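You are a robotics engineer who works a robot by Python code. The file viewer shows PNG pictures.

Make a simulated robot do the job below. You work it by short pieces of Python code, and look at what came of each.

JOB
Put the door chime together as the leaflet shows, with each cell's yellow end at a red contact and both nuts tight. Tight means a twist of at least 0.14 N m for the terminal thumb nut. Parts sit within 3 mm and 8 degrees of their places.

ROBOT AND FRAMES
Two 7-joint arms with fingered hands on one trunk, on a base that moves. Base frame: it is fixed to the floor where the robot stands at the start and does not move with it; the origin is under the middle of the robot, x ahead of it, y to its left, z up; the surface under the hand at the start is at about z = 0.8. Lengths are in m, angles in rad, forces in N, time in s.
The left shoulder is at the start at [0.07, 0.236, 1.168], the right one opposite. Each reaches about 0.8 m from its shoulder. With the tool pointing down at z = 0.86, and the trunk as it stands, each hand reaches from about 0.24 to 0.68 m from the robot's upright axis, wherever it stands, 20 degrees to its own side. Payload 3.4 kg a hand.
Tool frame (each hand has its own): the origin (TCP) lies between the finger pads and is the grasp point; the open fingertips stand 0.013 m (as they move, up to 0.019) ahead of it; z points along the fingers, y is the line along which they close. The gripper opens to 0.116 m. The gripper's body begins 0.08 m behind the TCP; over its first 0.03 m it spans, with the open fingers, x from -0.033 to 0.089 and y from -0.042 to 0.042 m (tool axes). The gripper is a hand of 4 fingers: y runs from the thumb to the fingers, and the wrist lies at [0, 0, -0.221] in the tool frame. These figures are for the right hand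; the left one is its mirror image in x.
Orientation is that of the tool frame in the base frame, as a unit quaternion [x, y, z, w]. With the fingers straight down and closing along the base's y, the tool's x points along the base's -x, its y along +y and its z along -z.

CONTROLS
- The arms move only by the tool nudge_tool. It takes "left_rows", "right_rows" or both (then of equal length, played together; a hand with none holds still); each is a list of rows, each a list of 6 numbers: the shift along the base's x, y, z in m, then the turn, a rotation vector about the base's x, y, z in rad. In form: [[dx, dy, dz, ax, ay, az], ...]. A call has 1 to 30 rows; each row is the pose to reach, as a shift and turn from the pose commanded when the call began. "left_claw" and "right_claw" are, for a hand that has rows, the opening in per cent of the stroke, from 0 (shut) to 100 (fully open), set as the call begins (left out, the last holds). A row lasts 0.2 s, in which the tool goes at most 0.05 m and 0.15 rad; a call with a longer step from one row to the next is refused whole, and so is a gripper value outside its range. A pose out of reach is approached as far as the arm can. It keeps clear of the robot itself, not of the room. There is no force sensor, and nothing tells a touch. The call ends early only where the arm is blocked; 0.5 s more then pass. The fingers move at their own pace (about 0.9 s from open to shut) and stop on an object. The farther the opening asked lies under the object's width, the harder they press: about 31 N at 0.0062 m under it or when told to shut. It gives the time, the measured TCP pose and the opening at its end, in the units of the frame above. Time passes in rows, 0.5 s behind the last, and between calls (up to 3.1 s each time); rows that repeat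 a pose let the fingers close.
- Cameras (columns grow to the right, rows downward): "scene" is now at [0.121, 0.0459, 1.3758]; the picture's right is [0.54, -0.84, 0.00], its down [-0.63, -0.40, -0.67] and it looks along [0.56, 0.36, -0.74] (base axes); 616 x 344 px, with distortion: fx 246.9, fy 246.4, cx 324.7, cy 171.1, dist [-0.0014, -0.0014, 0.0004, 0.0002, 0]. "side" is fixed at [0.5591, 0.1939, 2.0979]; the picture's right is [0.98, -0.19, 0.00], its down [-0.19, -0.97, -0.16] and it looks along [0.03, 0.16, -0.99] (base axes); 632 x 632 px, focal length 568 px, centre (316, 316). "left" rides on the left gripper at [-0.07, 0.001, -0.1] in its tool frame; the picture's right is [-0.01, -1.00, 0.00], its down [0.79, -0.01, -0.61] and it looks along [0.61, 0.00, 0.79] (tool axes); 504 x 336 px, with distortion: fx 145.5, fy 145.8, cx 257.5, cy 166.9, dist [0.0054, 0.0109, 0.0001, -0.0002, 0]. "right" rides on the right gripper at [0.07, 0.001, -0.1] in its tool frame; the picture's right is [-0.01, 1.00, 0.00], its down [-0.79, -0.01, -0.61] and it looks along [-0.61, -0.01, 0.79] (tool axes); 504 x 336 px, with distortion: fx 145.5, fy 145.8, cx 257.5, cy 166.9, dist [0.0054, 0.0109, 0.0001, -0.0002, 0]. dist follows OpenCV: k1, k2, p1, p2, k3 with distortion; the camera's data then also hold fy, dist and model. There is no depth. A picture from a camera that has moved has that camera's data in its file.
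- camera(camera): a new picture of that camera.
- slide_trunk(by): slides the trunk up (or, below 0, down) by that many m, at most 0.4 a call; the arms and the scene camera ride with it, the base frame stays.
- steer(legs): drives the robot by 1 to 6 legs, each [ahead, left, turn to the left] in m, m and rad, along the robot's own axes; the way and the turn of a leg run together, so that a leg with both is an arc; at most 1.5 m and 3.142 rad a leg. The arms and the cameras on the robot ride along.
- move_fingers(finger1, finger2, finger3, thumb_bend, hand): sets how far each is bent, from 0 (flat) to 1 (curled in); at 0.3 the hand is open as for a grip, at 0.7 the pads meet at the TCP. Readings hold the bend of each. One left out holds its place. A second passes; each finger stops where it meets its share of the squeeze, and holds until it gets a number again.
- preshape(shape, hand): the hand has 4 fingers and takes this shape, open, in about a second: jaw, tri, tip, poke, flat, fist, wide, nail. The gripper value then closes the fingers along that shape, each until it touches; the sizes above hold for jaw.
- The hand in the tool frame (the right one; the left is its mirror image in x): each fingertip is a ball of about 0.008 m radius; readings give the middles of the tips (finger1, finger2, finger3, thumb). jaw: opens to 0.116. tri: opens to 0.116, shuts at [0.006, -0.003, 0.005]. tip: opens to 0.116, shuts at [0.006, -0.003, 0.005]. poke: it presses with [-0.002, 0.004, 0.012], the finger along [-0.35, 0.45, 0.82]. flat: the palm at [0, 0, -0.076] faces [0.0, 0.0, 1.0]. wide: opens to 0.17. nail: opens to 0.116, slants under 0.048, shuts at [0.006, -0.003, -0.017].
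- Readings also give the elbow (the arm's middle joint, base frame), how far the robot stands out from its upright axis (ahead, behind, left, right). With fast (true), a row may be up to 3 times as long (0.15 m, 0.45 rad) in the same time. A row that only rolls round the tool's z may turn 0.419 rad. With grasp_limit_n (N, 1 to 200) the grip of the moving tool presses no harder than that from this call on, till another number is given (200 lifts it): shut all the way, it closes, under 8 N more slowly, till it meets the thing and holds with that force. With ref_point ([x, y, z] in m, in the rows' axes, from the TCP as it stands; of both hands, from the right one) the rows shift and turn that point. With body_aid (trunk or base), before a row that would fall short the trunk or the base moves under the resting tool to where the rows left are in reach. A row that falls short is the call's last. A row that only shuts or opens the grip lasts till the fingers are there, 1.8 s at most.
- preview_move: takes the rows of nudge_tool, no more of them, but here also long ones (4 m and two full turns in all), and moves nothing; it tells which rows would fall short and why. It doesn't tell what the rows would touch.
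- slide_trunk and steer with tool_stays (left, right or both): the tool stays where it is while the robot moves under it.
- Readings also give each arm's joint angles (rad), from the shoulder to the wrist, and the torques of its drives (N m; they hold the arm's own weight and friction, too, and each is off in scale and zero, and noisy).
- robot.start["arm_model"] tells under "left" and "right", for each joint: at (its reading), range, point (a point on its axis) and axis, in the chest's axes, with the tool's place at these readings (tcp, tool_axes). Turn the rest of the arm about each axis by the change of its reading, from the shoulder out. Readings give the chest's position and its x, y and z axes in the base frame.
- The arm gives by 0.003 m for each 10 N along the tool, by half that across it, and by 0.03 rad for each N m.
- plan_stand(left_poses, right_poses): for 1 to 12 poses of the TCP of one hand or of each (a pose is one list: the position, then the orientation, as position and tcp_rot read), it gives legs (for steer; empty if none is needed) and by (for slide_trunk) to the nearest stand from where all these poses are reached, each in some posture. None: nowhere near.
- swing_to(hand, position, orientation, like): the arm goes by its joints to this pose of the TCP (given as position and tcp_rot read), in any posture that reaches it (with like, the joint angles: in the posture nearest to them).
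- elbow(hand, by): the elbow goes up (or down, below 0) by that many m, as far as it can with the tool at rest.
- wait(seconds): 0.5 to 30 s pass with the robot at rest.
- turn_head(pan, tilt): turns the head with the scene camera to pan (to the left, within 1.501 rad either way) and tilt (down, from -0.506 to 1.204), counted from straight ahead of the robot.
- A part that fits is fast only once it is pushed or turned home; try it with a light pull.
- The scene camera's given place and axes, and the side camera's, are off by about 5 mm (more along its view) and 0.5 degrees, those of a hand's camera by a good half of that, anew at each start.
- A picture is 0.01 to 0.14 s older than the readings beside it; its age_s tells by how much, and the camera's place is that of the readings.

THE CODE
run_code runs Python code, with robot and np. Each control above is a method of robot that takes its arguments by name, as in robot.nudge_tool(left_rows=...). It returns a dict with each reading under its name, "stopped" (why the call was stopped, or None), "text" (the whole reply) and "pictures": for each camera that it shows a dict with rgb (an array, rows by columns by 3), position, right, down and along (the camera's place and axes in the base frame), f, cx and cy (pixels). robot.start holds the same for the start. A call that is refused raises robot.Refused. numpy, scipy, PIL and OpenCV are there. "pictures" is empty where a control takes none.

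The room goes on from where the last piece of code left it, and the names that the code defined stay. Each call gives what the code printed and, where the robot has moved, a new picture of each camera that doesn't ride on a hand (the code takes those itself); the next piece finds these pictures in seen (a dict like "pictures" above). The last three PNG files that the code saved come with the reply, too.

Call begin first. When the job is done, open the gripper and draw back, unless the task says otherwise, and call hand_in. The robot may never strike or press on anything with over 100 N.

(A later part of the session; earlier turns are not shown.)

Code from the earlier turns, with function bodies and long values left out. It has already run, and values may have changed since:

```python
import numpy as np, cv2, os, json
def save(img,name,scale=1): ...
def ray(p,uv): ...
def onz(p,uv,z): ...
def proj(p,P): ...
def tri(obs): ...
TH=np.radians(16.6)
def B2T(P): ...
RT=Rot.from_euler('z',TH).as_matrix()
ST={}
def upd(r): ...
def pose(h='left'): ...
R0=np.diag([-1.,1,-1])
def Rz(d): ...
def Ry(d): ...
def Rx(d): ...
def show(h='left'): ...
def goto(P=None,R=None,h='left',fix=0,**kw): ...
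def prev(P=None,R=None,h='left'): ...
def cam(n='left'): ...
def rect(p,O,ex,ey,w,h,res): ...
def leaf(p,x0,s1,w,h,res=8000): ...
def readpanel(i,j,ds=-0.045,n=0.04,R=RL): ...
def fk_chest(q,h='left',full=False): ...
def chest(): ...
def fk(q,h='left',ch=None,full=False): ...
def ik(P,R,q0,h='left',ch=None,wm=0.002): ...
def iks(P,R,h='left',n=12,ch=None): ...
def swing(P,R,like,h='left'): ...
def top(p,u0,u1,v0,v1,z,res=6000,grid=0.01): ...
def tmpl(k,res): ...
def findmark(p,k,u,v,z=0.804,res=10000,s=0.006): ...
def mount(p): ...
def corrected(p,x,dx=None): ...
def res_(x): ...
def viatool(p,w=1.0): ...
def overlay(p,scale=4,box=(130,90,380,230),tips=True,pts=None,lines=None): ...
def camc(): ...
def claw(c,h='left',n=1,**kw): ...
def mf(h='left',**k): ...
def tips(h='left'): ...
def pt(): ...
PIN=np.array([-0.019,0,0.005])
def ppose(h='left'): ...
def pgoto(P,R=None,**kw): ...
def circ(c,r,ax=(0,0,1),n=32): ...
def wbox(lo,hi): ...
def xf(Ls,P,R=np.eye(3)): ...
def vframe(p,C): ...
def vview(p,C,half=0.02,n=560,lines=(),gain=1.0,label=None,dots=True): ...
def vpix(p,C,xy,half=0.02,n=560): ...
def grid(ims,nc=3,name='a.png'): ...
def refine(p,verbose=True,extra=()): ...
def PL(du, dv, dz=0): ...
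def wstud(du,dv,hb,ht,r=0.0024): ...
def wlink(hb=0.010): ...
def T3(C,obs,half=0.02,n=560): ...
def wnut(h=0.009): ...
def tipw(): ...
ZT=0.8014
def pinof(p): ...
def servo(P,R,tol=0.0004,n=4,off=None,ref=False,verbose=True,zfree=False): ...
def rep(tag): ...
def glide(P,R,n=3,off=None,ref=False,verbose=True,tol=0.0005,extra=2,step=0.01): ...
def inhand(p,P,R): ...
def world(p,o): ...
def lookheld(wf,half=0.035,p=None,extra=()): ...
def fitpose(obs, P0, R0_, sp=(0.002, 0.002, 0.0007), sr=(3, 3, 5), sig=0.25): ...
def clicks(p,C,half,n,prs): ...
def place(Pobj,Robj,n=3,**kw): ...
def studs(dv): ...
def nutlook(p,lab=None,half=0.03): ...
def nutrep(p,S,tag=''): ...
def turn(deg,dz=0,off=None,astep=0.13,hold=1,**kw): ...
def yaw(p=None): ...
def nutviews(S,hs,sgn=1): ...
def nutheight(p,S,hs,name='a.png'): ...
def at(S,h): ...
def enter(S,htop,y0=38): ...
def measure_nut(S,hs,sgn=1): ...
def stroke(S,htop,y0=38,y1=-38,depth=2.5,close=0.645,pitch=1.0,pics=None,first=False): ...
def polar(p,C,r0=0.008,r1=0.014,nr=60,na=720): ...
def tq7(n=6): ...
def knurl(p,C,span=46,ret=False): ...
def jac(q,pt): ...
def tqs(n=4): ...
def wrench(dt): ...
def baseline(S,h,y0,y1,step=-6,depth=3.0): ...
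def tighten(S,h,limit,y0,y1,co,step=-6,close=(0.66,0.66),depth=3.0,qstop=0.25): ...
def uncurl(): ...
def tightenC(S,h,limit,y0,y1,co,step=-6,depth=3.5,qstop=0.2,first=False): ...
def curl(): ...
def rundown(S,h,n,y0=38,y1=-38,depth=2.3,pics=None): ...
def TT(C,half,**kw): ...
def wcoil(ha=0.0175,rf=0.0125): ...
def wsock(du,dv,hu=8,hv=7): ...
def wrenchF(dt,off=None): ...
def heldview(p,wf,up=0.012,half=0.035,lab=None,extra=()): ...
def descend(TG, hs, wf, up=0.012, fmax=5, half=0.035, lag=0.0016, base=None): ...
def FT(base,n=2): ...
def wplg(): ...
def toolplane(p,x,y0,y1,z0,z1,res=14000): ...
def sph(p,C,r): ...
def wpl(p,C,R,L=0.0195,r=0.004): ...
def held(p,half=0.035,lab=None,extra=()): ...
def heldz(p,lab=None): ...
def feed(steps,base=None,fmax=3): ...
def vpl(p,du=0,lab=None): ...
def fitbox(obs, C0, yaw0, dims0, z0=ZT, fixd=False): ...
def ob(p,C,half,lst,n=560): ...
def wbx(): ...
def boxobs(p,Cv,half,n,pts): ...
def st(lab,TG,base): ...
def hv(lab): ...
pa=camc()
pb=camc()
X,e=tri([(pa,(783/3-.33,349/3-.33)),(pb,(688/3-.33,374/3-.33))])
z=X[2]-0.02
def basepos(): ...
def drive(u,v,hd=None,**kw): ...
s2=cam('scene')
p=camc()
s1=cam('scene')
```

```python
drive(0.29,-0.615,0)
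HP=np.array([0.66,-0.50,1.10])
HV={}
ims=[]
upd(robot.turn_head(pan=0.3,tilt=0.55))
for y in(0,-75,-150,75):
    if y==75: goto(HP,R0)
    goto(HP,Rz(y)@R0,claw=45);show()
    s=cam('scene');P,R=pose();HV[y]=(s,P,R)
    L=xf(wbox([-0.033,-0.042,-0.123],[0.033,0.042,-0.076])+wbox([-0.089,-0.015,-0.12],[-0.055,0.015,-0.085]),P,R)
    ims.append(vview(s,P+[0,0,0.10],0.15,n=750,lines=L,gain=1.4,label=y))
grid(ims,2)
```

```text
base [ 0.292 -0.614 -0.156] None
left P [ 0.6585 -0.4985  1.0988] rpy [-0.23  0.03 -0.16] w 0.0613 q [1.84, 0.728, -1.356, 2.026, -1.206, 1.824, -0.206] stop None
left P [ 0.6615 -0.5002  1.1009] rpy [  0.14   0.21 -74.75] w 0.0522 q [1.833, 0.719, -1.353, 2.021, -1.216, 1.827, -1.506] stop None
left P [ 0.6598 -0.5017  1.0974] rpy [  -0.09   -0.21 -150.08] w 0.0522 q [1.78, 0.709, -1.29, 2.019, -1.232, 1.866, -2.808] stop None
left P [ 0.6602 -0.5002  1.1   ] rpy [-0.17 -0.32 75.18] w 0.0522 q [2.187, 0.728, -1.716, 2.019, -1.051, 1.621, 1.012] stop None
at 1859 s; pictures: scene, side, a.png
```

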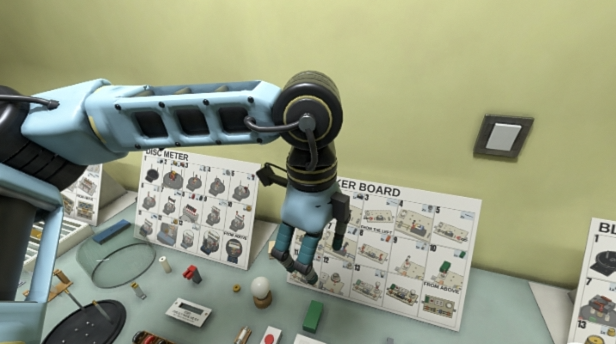

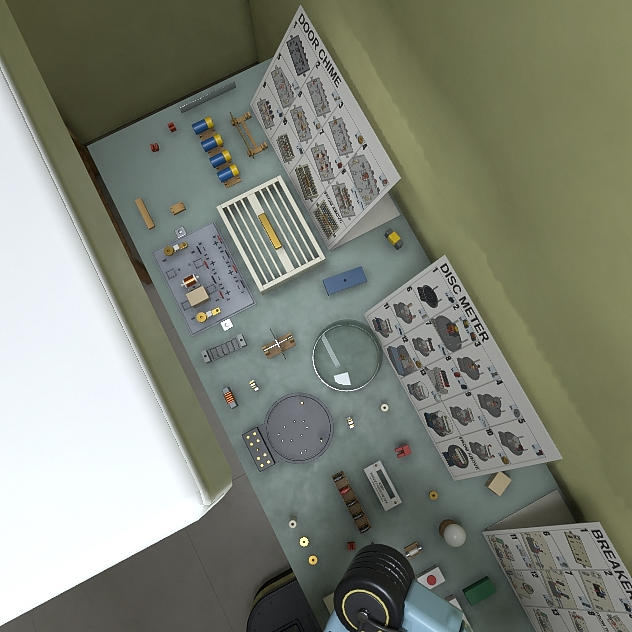

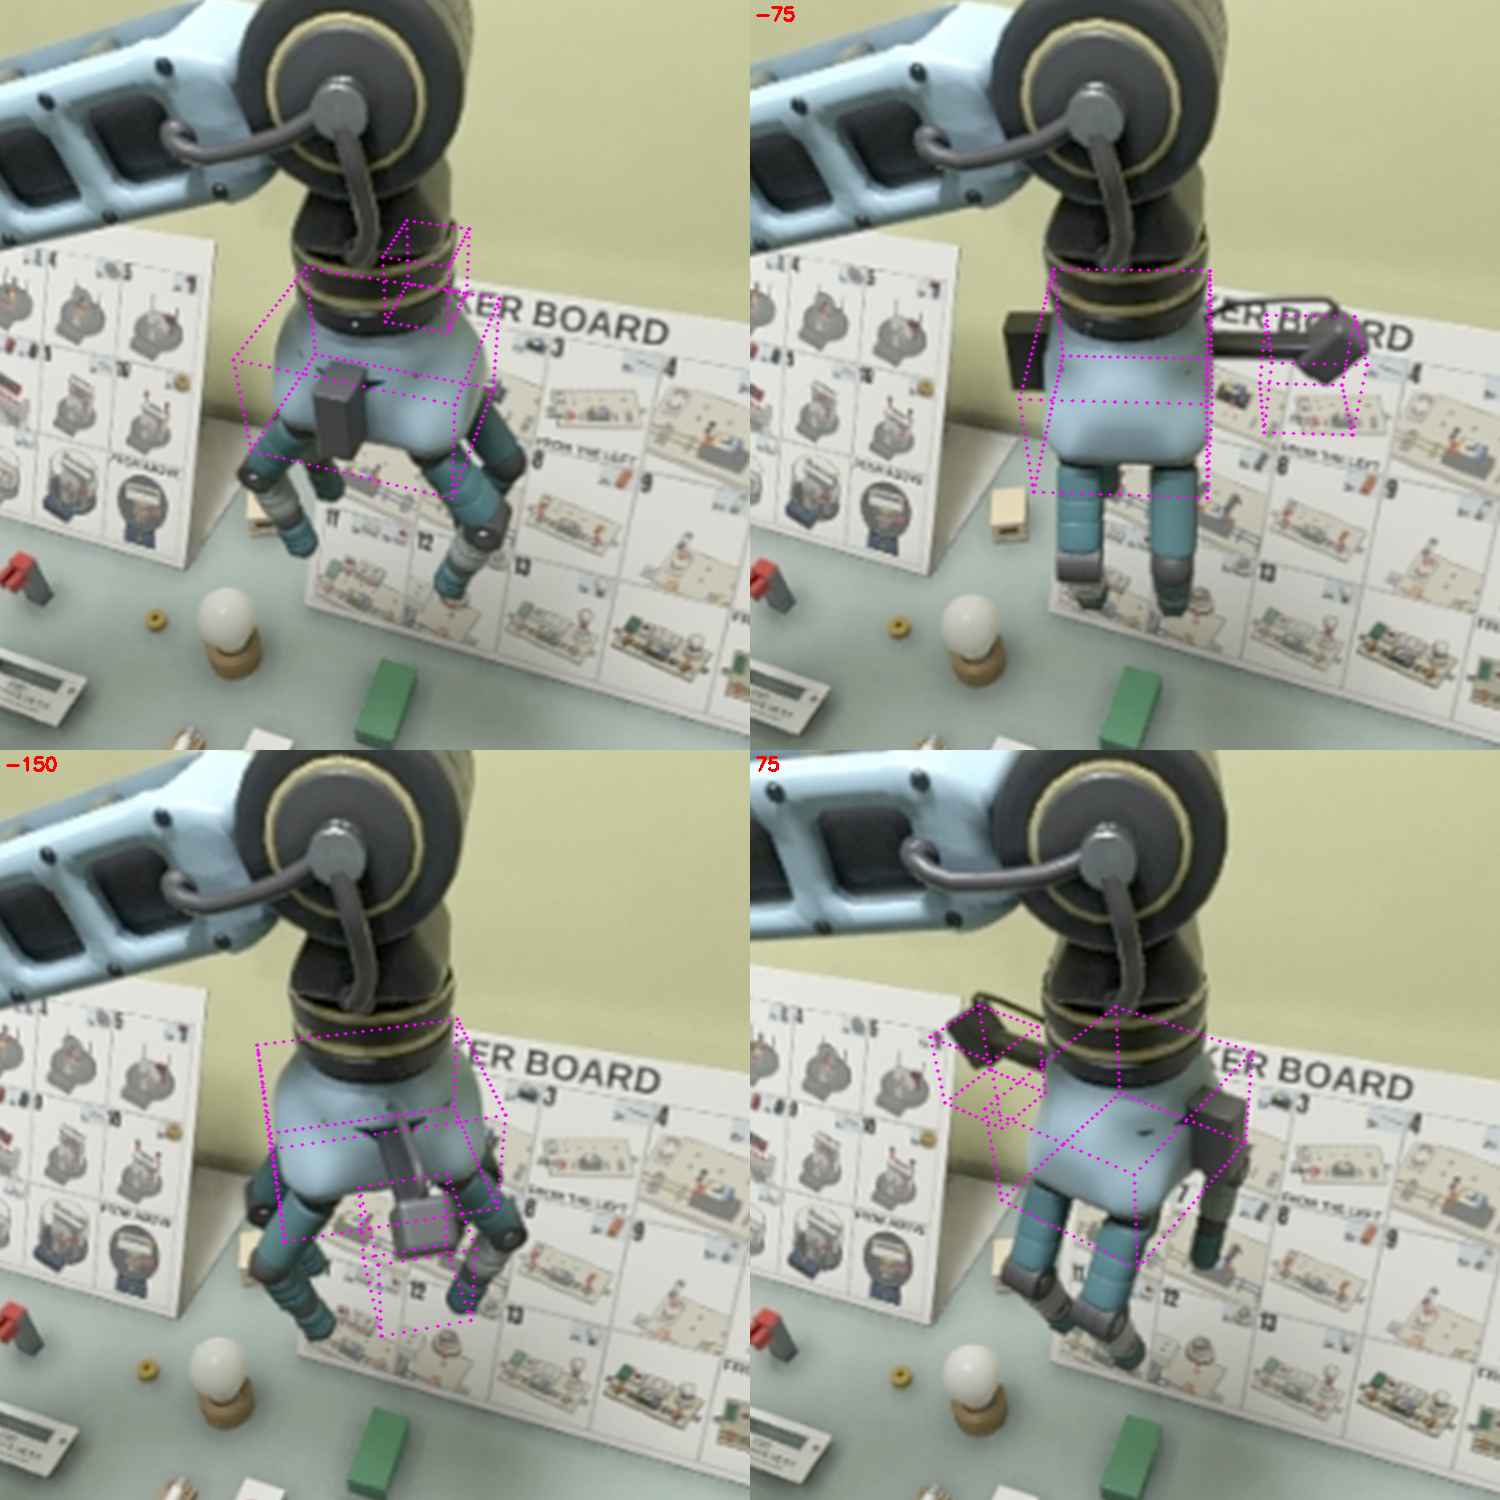

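```python
goto(HP,R0)
Rv=Ry(-30)@R0
V={}
for k,P in dict(a=[0.72,-0.40,1.0],b=[0.80,-0.32,0.99],c=[0.74,-0.22,0.98]).items():
    pgoto(P,Rv,step=0.03);show();V[k]=camc();save(V[k]['rgb'],k+'.png',3)
```

```text
left P [ 0.7027 -0.401   0.9968] rpy [  0.07 -29.18   0.03] w 0.0522 q [1.855, 1.278, -1.763, 2.508, -1.944, 1.388, -0.297] stop None
left P [ 0.7804 -0.3212  0.9857] rpy [  0.41 -29.7   -0.16] w 0.0522 q [1.785, 1.363, -1.77, 2.194, -1.934, 1.213, -0.668] stop None
left P [ 0.7205 -0.2188  0.9748] rpy [ -0.1  -30.22   0.11] w 0.0522 q [1.777, 1.806, -1.752, 2.272, -1.847, 1.145, -1.052] stop None
at 1867 s; pictures: scene, side, a.png, b.png, c.png
```

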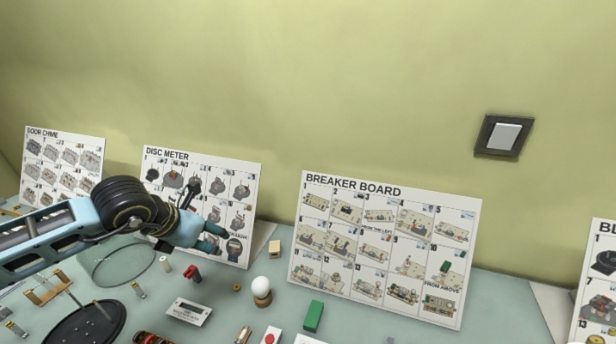

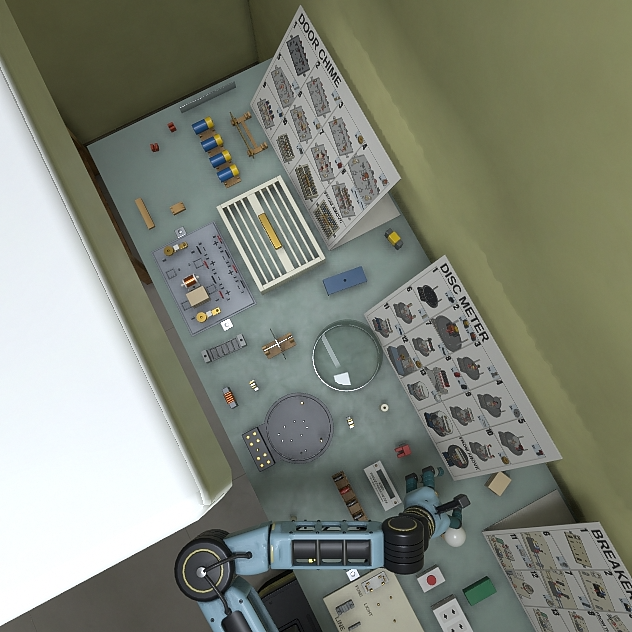

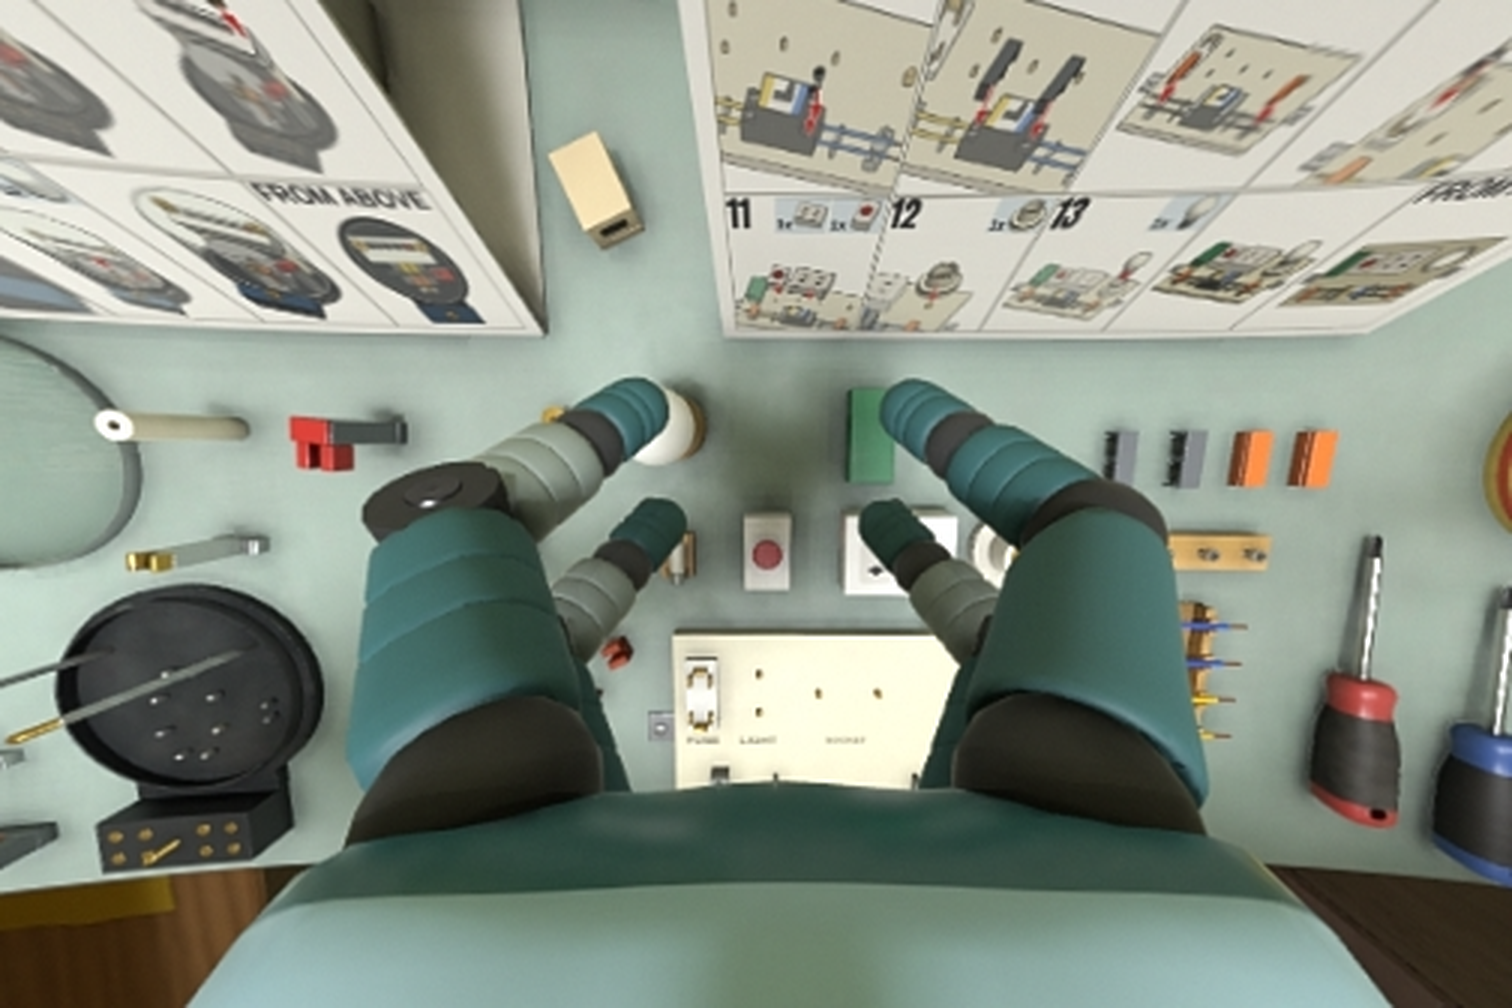

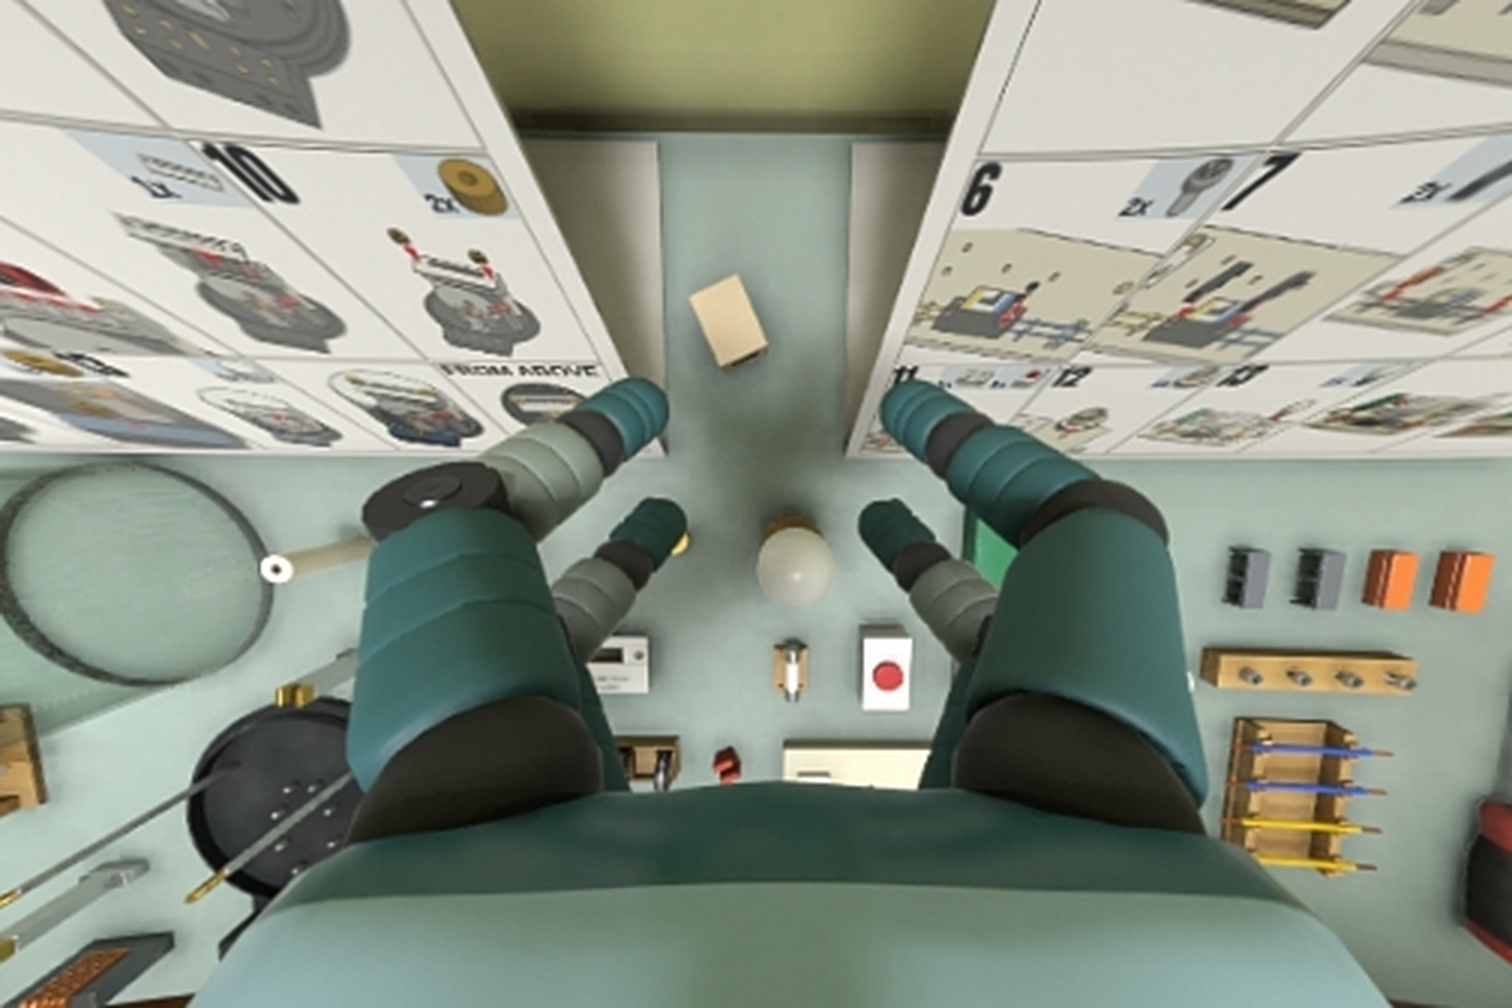

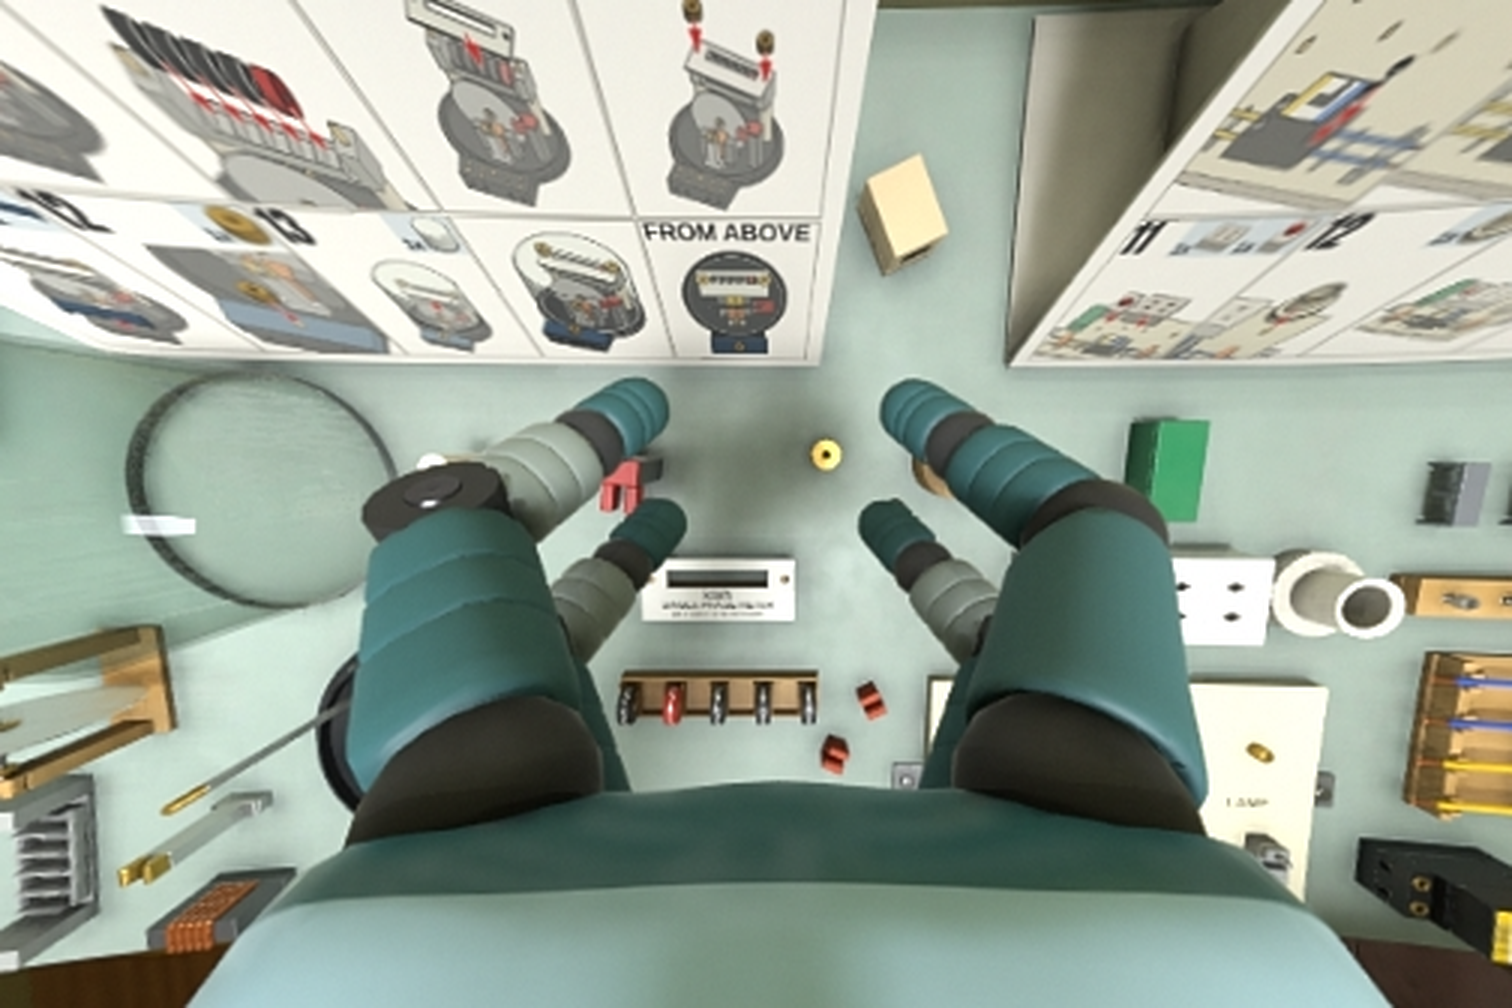

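```python
f3=lambda x,y:np.array([x/3-1/3,y/3-1/3])
a,b,c=V['a'],V['b'],V['c']
for nm,p,px in [('L corner',a,(546,336)),('L corner',b,(667,458)),('L corner',c,(822,366)),('R corner',a,(726,338)),('R corner',b,(845,458)),('R corner',c,(1008,366)),('Lsheet back',b,(658,142)),('Rsheet back',b,(852,144)),('bench back',b,(755,131)),('nut',c,(826,455))]:
    print(nm,onz(p,f3(*px),ZT).round(4))
# board edges: intersect rays with planes v=const from two views
def edge(obsl):
    Ns=[];Ds=[]
    for p,p1_,p2_ in obsl:
        n=np.cross(ray(p,f3(*p1_))[0],ray(p,f3(*p2_))[0]);n/=np.linalg.norm(n);Ns.append(n);Ds.append(n@p['position'])
    Ns=np.array(Ns);Ds=np.array(Ds);out=[]
    for z in(0.81,0.90,0.97):
        out.append(np.r_[np.linalg.lstsq(Ns[:,:2],Ds-Ns[:,2]*z,rcond=None)[0],z])
    return np.array(out)
print(edge([(a,(546,336),(320,0)),(b,(667,458),(452,0)),(c,(822,366),(879,0))]))
print(edge([(a,(726,338),(677,0)),(b,(845,458),(996,0)),(c,(1008,366),(1290,0))]))
print('bulb',tri([(b,f3(796,566)),(cam('side'),(455,535))]))
BX=np.array([0.870,-0.300,0.815])
grid([vview(V[k],BX,0.04,gain=1.2) for k in 'abc'],3,'a.png')
save(toolplane(c,-0.019,-0.085,0.085,-0.09,0.02,res=7000),'b.png');pt()
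```

```text
L corner [ 0.78   -0.2486  0.8014]
L corner [ 0.7786 -0.249   0.8014]
L corner [ 0.7809 -0.2518  0.8014]
R corner [ 0.7803 -0.3707  0.8014]
R corner [ 0.7797 -0.3708  0.8014]
R corner [ 0.7819 -0.3718  0.8014]
Lsheet back [ 0.9726 -0.2487  0.8014]
Rsheet back [ 0.9729 -0.3689  0.8014]
bench back [ 0.9795 -0.3087  0.8014]
nut [ 0.7241 -0.2557  0.8014]
[[ 0.7806 -0.2508  0.81  ]
 [ 0.8344 -0.2499  0.9   ]
 [ 0.8763 -0.2492  0.97  ]]
[[ 0.7851 -0.3707  0.81  ]
 [ 0.8359 -0.3696  0.9   ]
 [ 0.8755 -0.3688  0.97  ]]
bulb (array([ 0.725 , -0.3346,  0.8778]), [[0.4, 0.2], [-0.0, -0.4]])
0.0522 [0.52, 0.52, 0.53, 0.52] [[-19.0, 33.8, 4.7], [19.5, 34.5, 4.0], [19.2, -34.0, 3.9], [-17.6, -34.3, 4.9]]
at 1867 s; pictures: a.png, b.png
```

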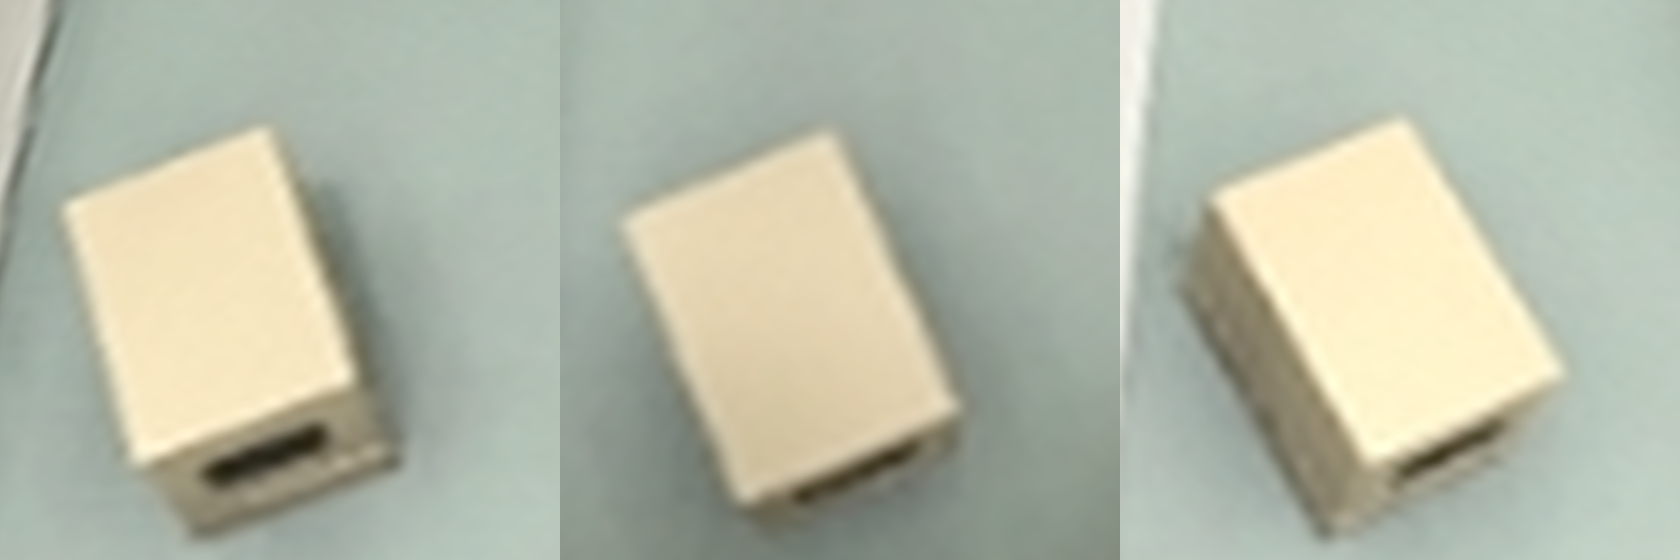

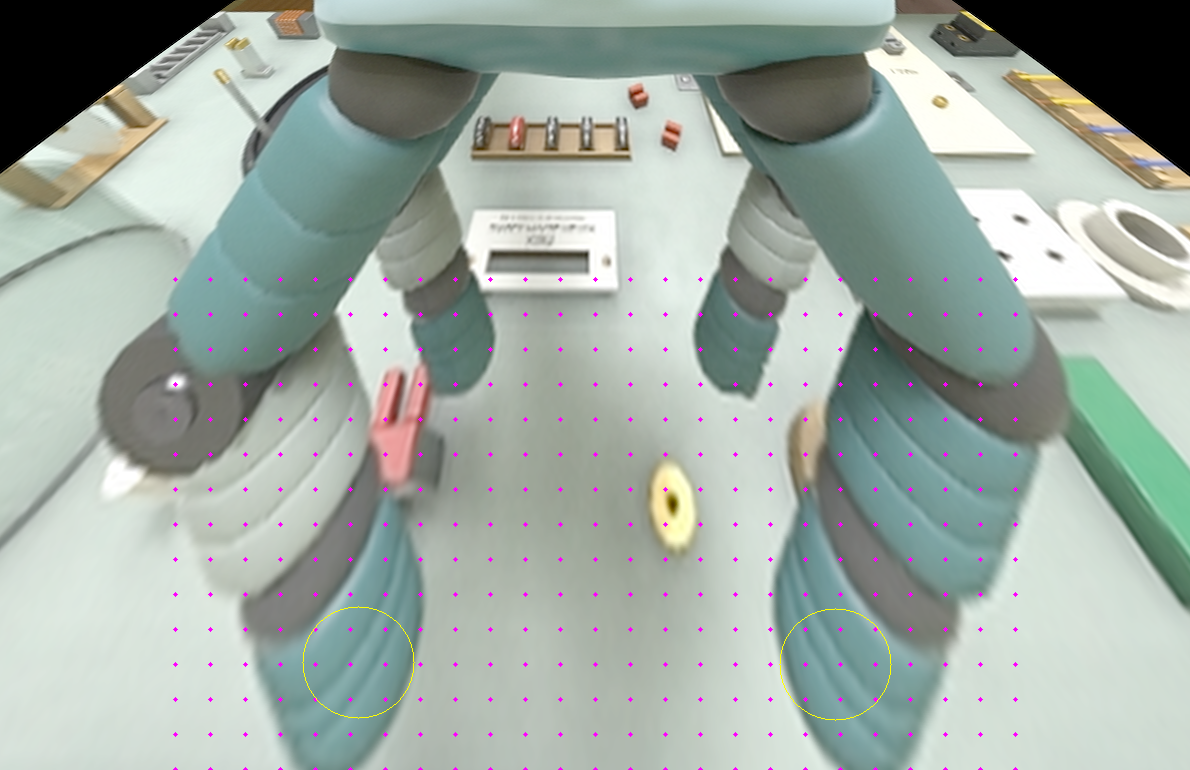

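```python
o2=ob(a,BX,0.04,[((1,1,1),(62,209)),((1,-1,1),(270,122)),((-1,-1,1),(355,381)),((-1,1,1),(135,468)),((-1.02,1.03,0),(192,541)),((-1.02,-1.03,0),(403,458))])+\
 ob(b,BX,0.04,[((1,1,1),(620,221)),((1,-1,1),(830,128)),((-1,-1,1),(960,408)),((-1,1,1),(740,507))])+\
 ob(c,BX,0.04,[((1,1,1),(1209,204)),((1,-1,1),(1406,114)),((-1,-1,1),(1564,372)),((-1,1,1),(1367,468)),((-1.02,1.03,0),(1325,545)),((1.02,1.03,0),(1178,283))])
B2,yB2,_=fitbox(o2,BX,24,[0.043,0.031,0.029])
def handmodel(w,wsp=None):
    S=[]
    def cap(p,q,r,n=5):
        for t in np.linspace(0,1,n): S.append(np.r_[np.array(p)*(1-t)+np.array(q)*t,r])
    for x,ww in((-0.019,w),(0.019,w if wsp is None else wsp)):
        yt=ww/2+0.008;yk=0.0505+(yt-0.034)*0.30
        for s in(1,-1):
            cap((x,s*0.028,-0.081),(x,s*yk,-0.043),0.0098,8);cap((x,s*yk,-0.043),(x,s*yt,0.005),0.009,9)
    for x in(-0.021,0,0.021):
        for y in(-0.03,-0.01,0.01,0.03):
            for z in(-0.09,-0.105): S.append([x,y,z,0.013])
    cap((0,0,-0.125),(0,0,-0.19),0.034,8)
    S.append([0,0,-0.221,0.058])
    cap((-0.035,0,-0.113),(-0.07,0,-0.111),0.008,5)
    for y in(-0.004,0.004): S.append([-0.076,y,-0.109,0.014])
    cap((0.04,0,-0.12),(0.04,0,-0.096),0.011,3)
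    return np.array(S)
sB=np.array([0.585,0,1.0]);sB/=np.linalg.norm(sB);nB=np.array([-sB[2],0,sB[0]]);oB=np.array([0.7795,0,ZT])
def clear(S,P,R,det=False):
    X=P+S[:,:3]@R.T;r=S[:,3]
    dn=np.maximum(np.abs((X-oB)@nB+0.0015)-0.002,0);al=(X-oB)@sB;da=np.maximum(al-0.30,0)
    dL=np.sqrt(dn**2+da**2+np.maximum(-0.2505-X[:,1],0)**2)-r
    dR=np.sqrt(dn**2+da**2+np.maximum(X[:,1]+0.3695,0)**2)-r
    db=np.linalg.norm(X-[0.725,-0.3346,0.876],axis=1)-0.025-r
    dh=np.sqrt(np.maximum(np.linalg.norm(X[:,:2]-[0.725,-0.3346],axis=1)-0.021,0)**2+np.maximum(X[:,2]-0.86,0)**2)-r
    dw=0.99-X[:,0]-r
    d=np.stack([dL,dR,db,dh,dw])
    if det: return d.min(1).round(4),d.argmin(1)
    return d.min()
res=[]
for fam,ys,w in(('len',(90,-90),0.058),('wid',(0,180),0.046)):
    S=handmodel(w);Sc=handmodel(w-0.016,0.0)
    for y in ys:
        for px in(-0.019,0.019):
            for pit in range(-60,61,5):
                for rol in(-8,0,8):
                    R=Rz(yB2+y)@Rx(rol)@Ry(pit)@R0
                    P=B2+[0,0,0.019]-R@[px,0,0.005]
                    if (P+R@[-px,0,0.005])[2]<ZT+0.011: continue
                    res.append((min(clear(S,P,R),clear(Sc,P,R)),fam,y,px,pit,rol))
res.sort(reverse=True)
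seenk=set()
for r in res:
    k=r[1:4]+(r[5],)
    if k not in seenk: seenk.add(k);print(round(r[0]*1000,1),r[1:])
```

```text
centre [ 861.82 -294.09] yaw 25.01 dims [43.55 31.91 26.81] res [-0.1 -0.5  0.  -0.   0.3 -0.5  0.  -0.5 -0.1  0.1  0.2  0.1  0.1 -0.2  0.2 -0.1  0.1 -0.1  0.1 -0.3 -0.1 -0.3 -0.4  0.9  0.   0.4  0.1  0.3 -0.1
  0.2 -0.4  0.5]
10.8 ('len', -90, 0.019, 0, 0)
10.8 ('len', 90, -0.019, 5, -8)
6.8 ('len', 90, 0.019, -10, 0)
6.7 ('len', 90, 0.019, -15, -8)
6.7 ('len', -90, -0.019, 15, 8)
5.6 ('wid', 180, 0.019, 0, -8)
5.6 ('wid', 0, -0.019, 0, 8)
5.3 ('len', -90, 0.019, 0, 8)
4.3 ('wid', 180, -0.019, 30, -8)
4.3 ('wid', 0, 0.019, -30, 8)
2.6 ('wid', 180, 0.019, 0, 0)
2.6 ('wid', 0, -0.019, 0, 0)
0.3 ('len', 90, -0.019, 10, 0)
-0.3 ('len', -90, -0.019, 10, 0)
-0.5 ('wid', 180, -0.019, 5, 0)
-0.5 ('wid', 0, 0.019, -5, 0)
-3.3 ('len', -90, 0.019, 5, -8)
-4.7 ('wid', 180, 0.019, 5, 8)
-4.7 ('wid', 0, -0.019, -5, -8)
-4.7 ('len', 90, 0.019, -15, 8)
-4.7 ('len', -90, -0.019, 15, -8)
-5.9 ('wid', 180, -0.019, 25, 8)
-5.9 ('wid', 0, 0.019, -25, -8)
-13.9 ('len', 90, -0.019, 0, 8)
at 1867 s; pictures: none, as the robot has not moved
```

```python
from scipy.optimize import minimize
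So=handmodel(0.058);Sc=handmodel(0.042,0.0)
def gpose(x):
    dy,rol,pit,lat,z=x[:5]
    R=Rz(yB2+90+dy)@Rx(rol)@Ry(pit)@R0
    Pp=B2+Rz(yB2)@[0,lat/1000,z/1000]
    return Pp,R
def pathclear(x,det=False):
    Pp,R=gpose(x);P=Pp-R@PIN;el,az=np.radians(x[5:7]);d=np.array([-np.cos(el)*np.cos(az),np.cos(el)*np.sin(az),np.sin(el)])
    c=[min(clear(So,P+d*s,R),clear(Sc,P+d*s,R)) for s in np.arange(0,0.2,0.005)]
    return np.array(c) if det else min(c)
best=None
rs=np.random.RandomState(1)
bnd=[(-6,6),(-7,7),(-15,25),(-3,3),(18,20),(35,90),(-25,25)]
from scipy.optimize import differential_evolution
s=differential_evolution(lambda x:-pathclear(x)*1000+0.08*abs(x[0])+0.08*abs(x[1]),bnd,seed=1,maxiter=40,popsize=10,tol=1e-3,polish=False)
print(s.x.round(1),s.fun);xg=s.x
print((pathclear(xg,True)*1000).round(0))
Pp,R=gpose(xg);print(clear(So,Pp-R@PIN,R,True));
o=iks(Pp-R@PIN,R)
```

```text
[  0.6  -7.    4.3   2.9  19.9  77.1 -10.6] -11.550682187435429
[12. 12. 12. 12. 13. 13. 13. 13. 14. 15. 15. 15. 15. 15. 14. 14. 13. 13. 12. 12. 13. 13. 14. 16. 18. 19. 20. 22. 23. 24. 26. 28. 30. 32. 34. 37. 39.
 42. 45. 48.]
(array([0.0123, 0.0127, 0.0519, 0.0549, 0.0643]), array([106,  41,   7,   7,  58]))
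[ 1.31  0.82 -1.55  1.27 -1.74  1.22  0.91] margin 0.79 elbow [ 0.56 -0.2   1.11]
[ 0.81 -0.29  0.67  1.27  2.56  1.69 -0.07] margin 0.12 elbow [ 0.57 -0.44  1.  ]
[ 0.88 -0.36  0.82  1.27 -0.72 -1.63  3.  ] margin 0.00 elbow [ 0.57 -0.46  1.01]
[ 1.28  0.82 -1.5   1.27  1.37 -1.24 -2.23] margin 0.76 elbow [ 0.56 -0.2   1.11]
at 1867 s; pictures: none, as the robot has not moved
```

```python
Pp,RH=gpose(xg);el,az=np.radians(xg[5:7]);DIR=np.array([-np.cos(el)*np.cos(az),np.cos(el)*np.sin(az),np.sin(el)])
pgoto([0.70,-0.28,1.04],R0,step=0.03,claw=50)
pgoto([0.70,-0.30,1.04],RH);show()
A0=np.array([0.70,-0.30,1.04]);A1=Pp+DIR*0.17
print([round(clear(So,A0+(A1-A0)*t-RH@PIN,RH)*1000) for t in np.linspace(0,1,8)])
pgoto(A1,RH,step=0.02);show()
p=glide(Pp+DIR*0.14,RH,n=2)
EDG=[np.array([oB+[0,v,0],oB+[0,v,0]+sB*0.29]) for v in(-0.2505,-0.3695)]
def over(p,Ls,name,sc=3):
    im=cv2.resize(p['rgb'],None,fx=sc,fy=sc,interpolation=cv2.INTER_CUBIC)
    for L in Ls:
        L=np.array(L);sl=np.r_[0,np.cumsum(np.linalg.norm(np.diff(L,axis=0),axis=1))];ss=np.linspace(0,sl[-1],max(3,int(sl[-1]/0.004)))
        X=np.stack([np.interp(ss,sl,L[:,k]) for k in range(3)],1)
        for u in proj(p,X): cv2.circle(im,tuple(np.round((u+.5)*sc-.5).astype(int).tolist()),2,(255,0,255),-1)
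    save(im,name)
over(p,EDG+xf(wbx(),B2,Rz(yB2)),'a.png');V['d']=p
```

```text
left P [ 0.7083 -0.318   1.0472] rpy [ -7.01   4.41 115.09] w 0.0578 q [1.883, 1.328, -1.604, 2.107, -1.457, 1.651, 1.227] stop None
[134, 123, 113, 97, 81, 66, 49, 34]
left P [ 0.8307 -0.3151  0.9916] rpy [ -7.01   4.4  114.98] w 0.0579 q [1.716, 0.997, -1.646, 1.593, -1.56, 1.487, 1.037] stop None
glide: meas-target [0.23 0.86 0.79] est [0.09 0.34 0.31] rot [-0.06 -0.01 -0.  ] n 4
at 1879 s; pictures: scene, side, a.png
```

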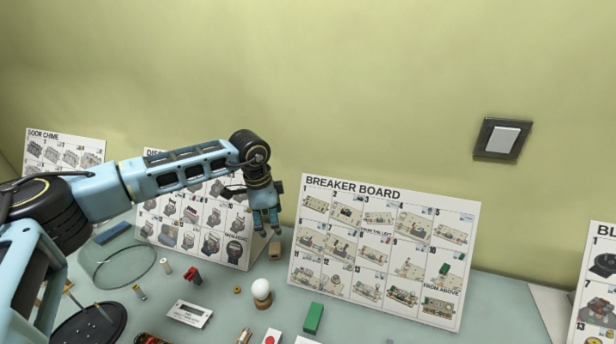

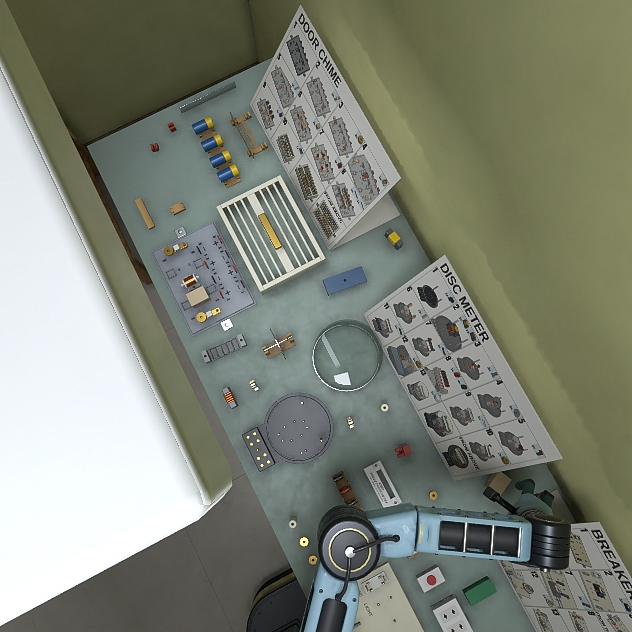

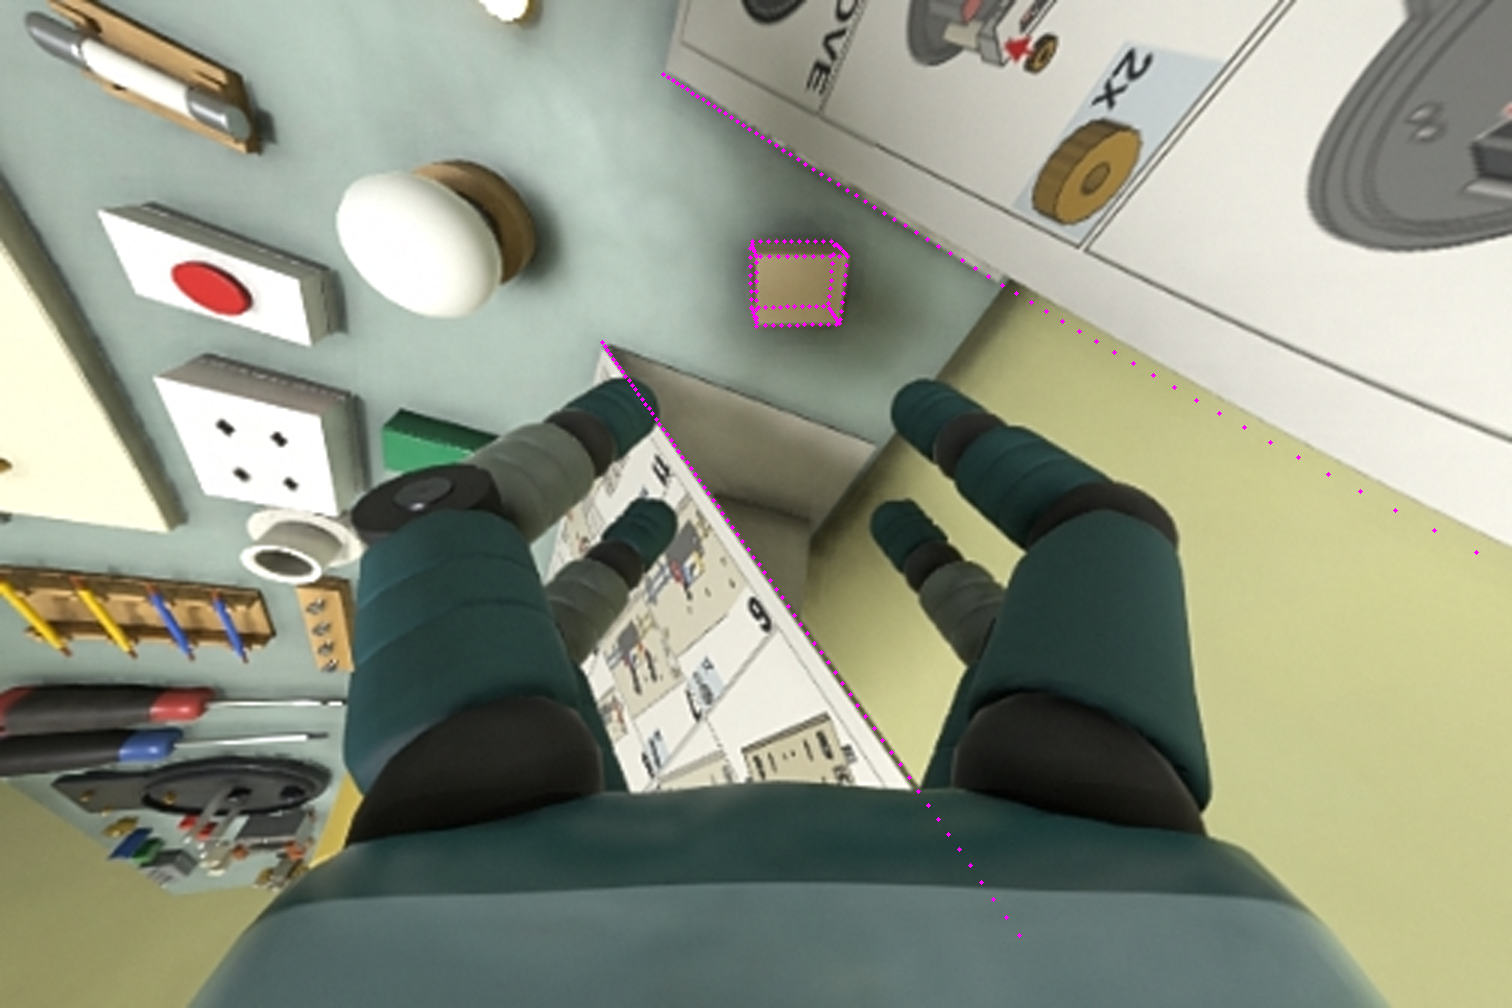

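```python
for s_ in(0.12,0.10,0.08,0.06,0.04):
    t0=tqs(1);pgoto(Pp+DIR*s_,RH,step=0.005,hold=1);F=FT(t0,1);P,R=pose()
    print(s_,round(clear(So,P,R)*1000,1),F.round(1),ST['stopped'])
    if np.abs(F).max()>6 or ST['stopped']: break
p=camc();V['e']=p
over(p,EDG,'a.png')
Cv=B2+[0,0,0.014]
grid([vview(V['d'],Cv,0.04,n=700,lines=xf(wbx(),B2,Rz(yB2)),gain=1.3),vview(p,Cv,0.04,n=700,lines=xf(wbx(),B2,Rz(yB2)),gain=1.3)],2,'b.png')
```

```text
0.12 18.6 [ 0.  -0.2 -0.9] None
0.1 12.5 [-0.1  0.3  0.3] None
0.08 13.3 [0.2 0.1 0.1] None
0.06 14.7 [ 0.2  0.2 -0.6] None
0.04 13.5 [-0.2 -0.2  1.1] None
at 1886 s; pictures: scene, side, a.png, b.png
```

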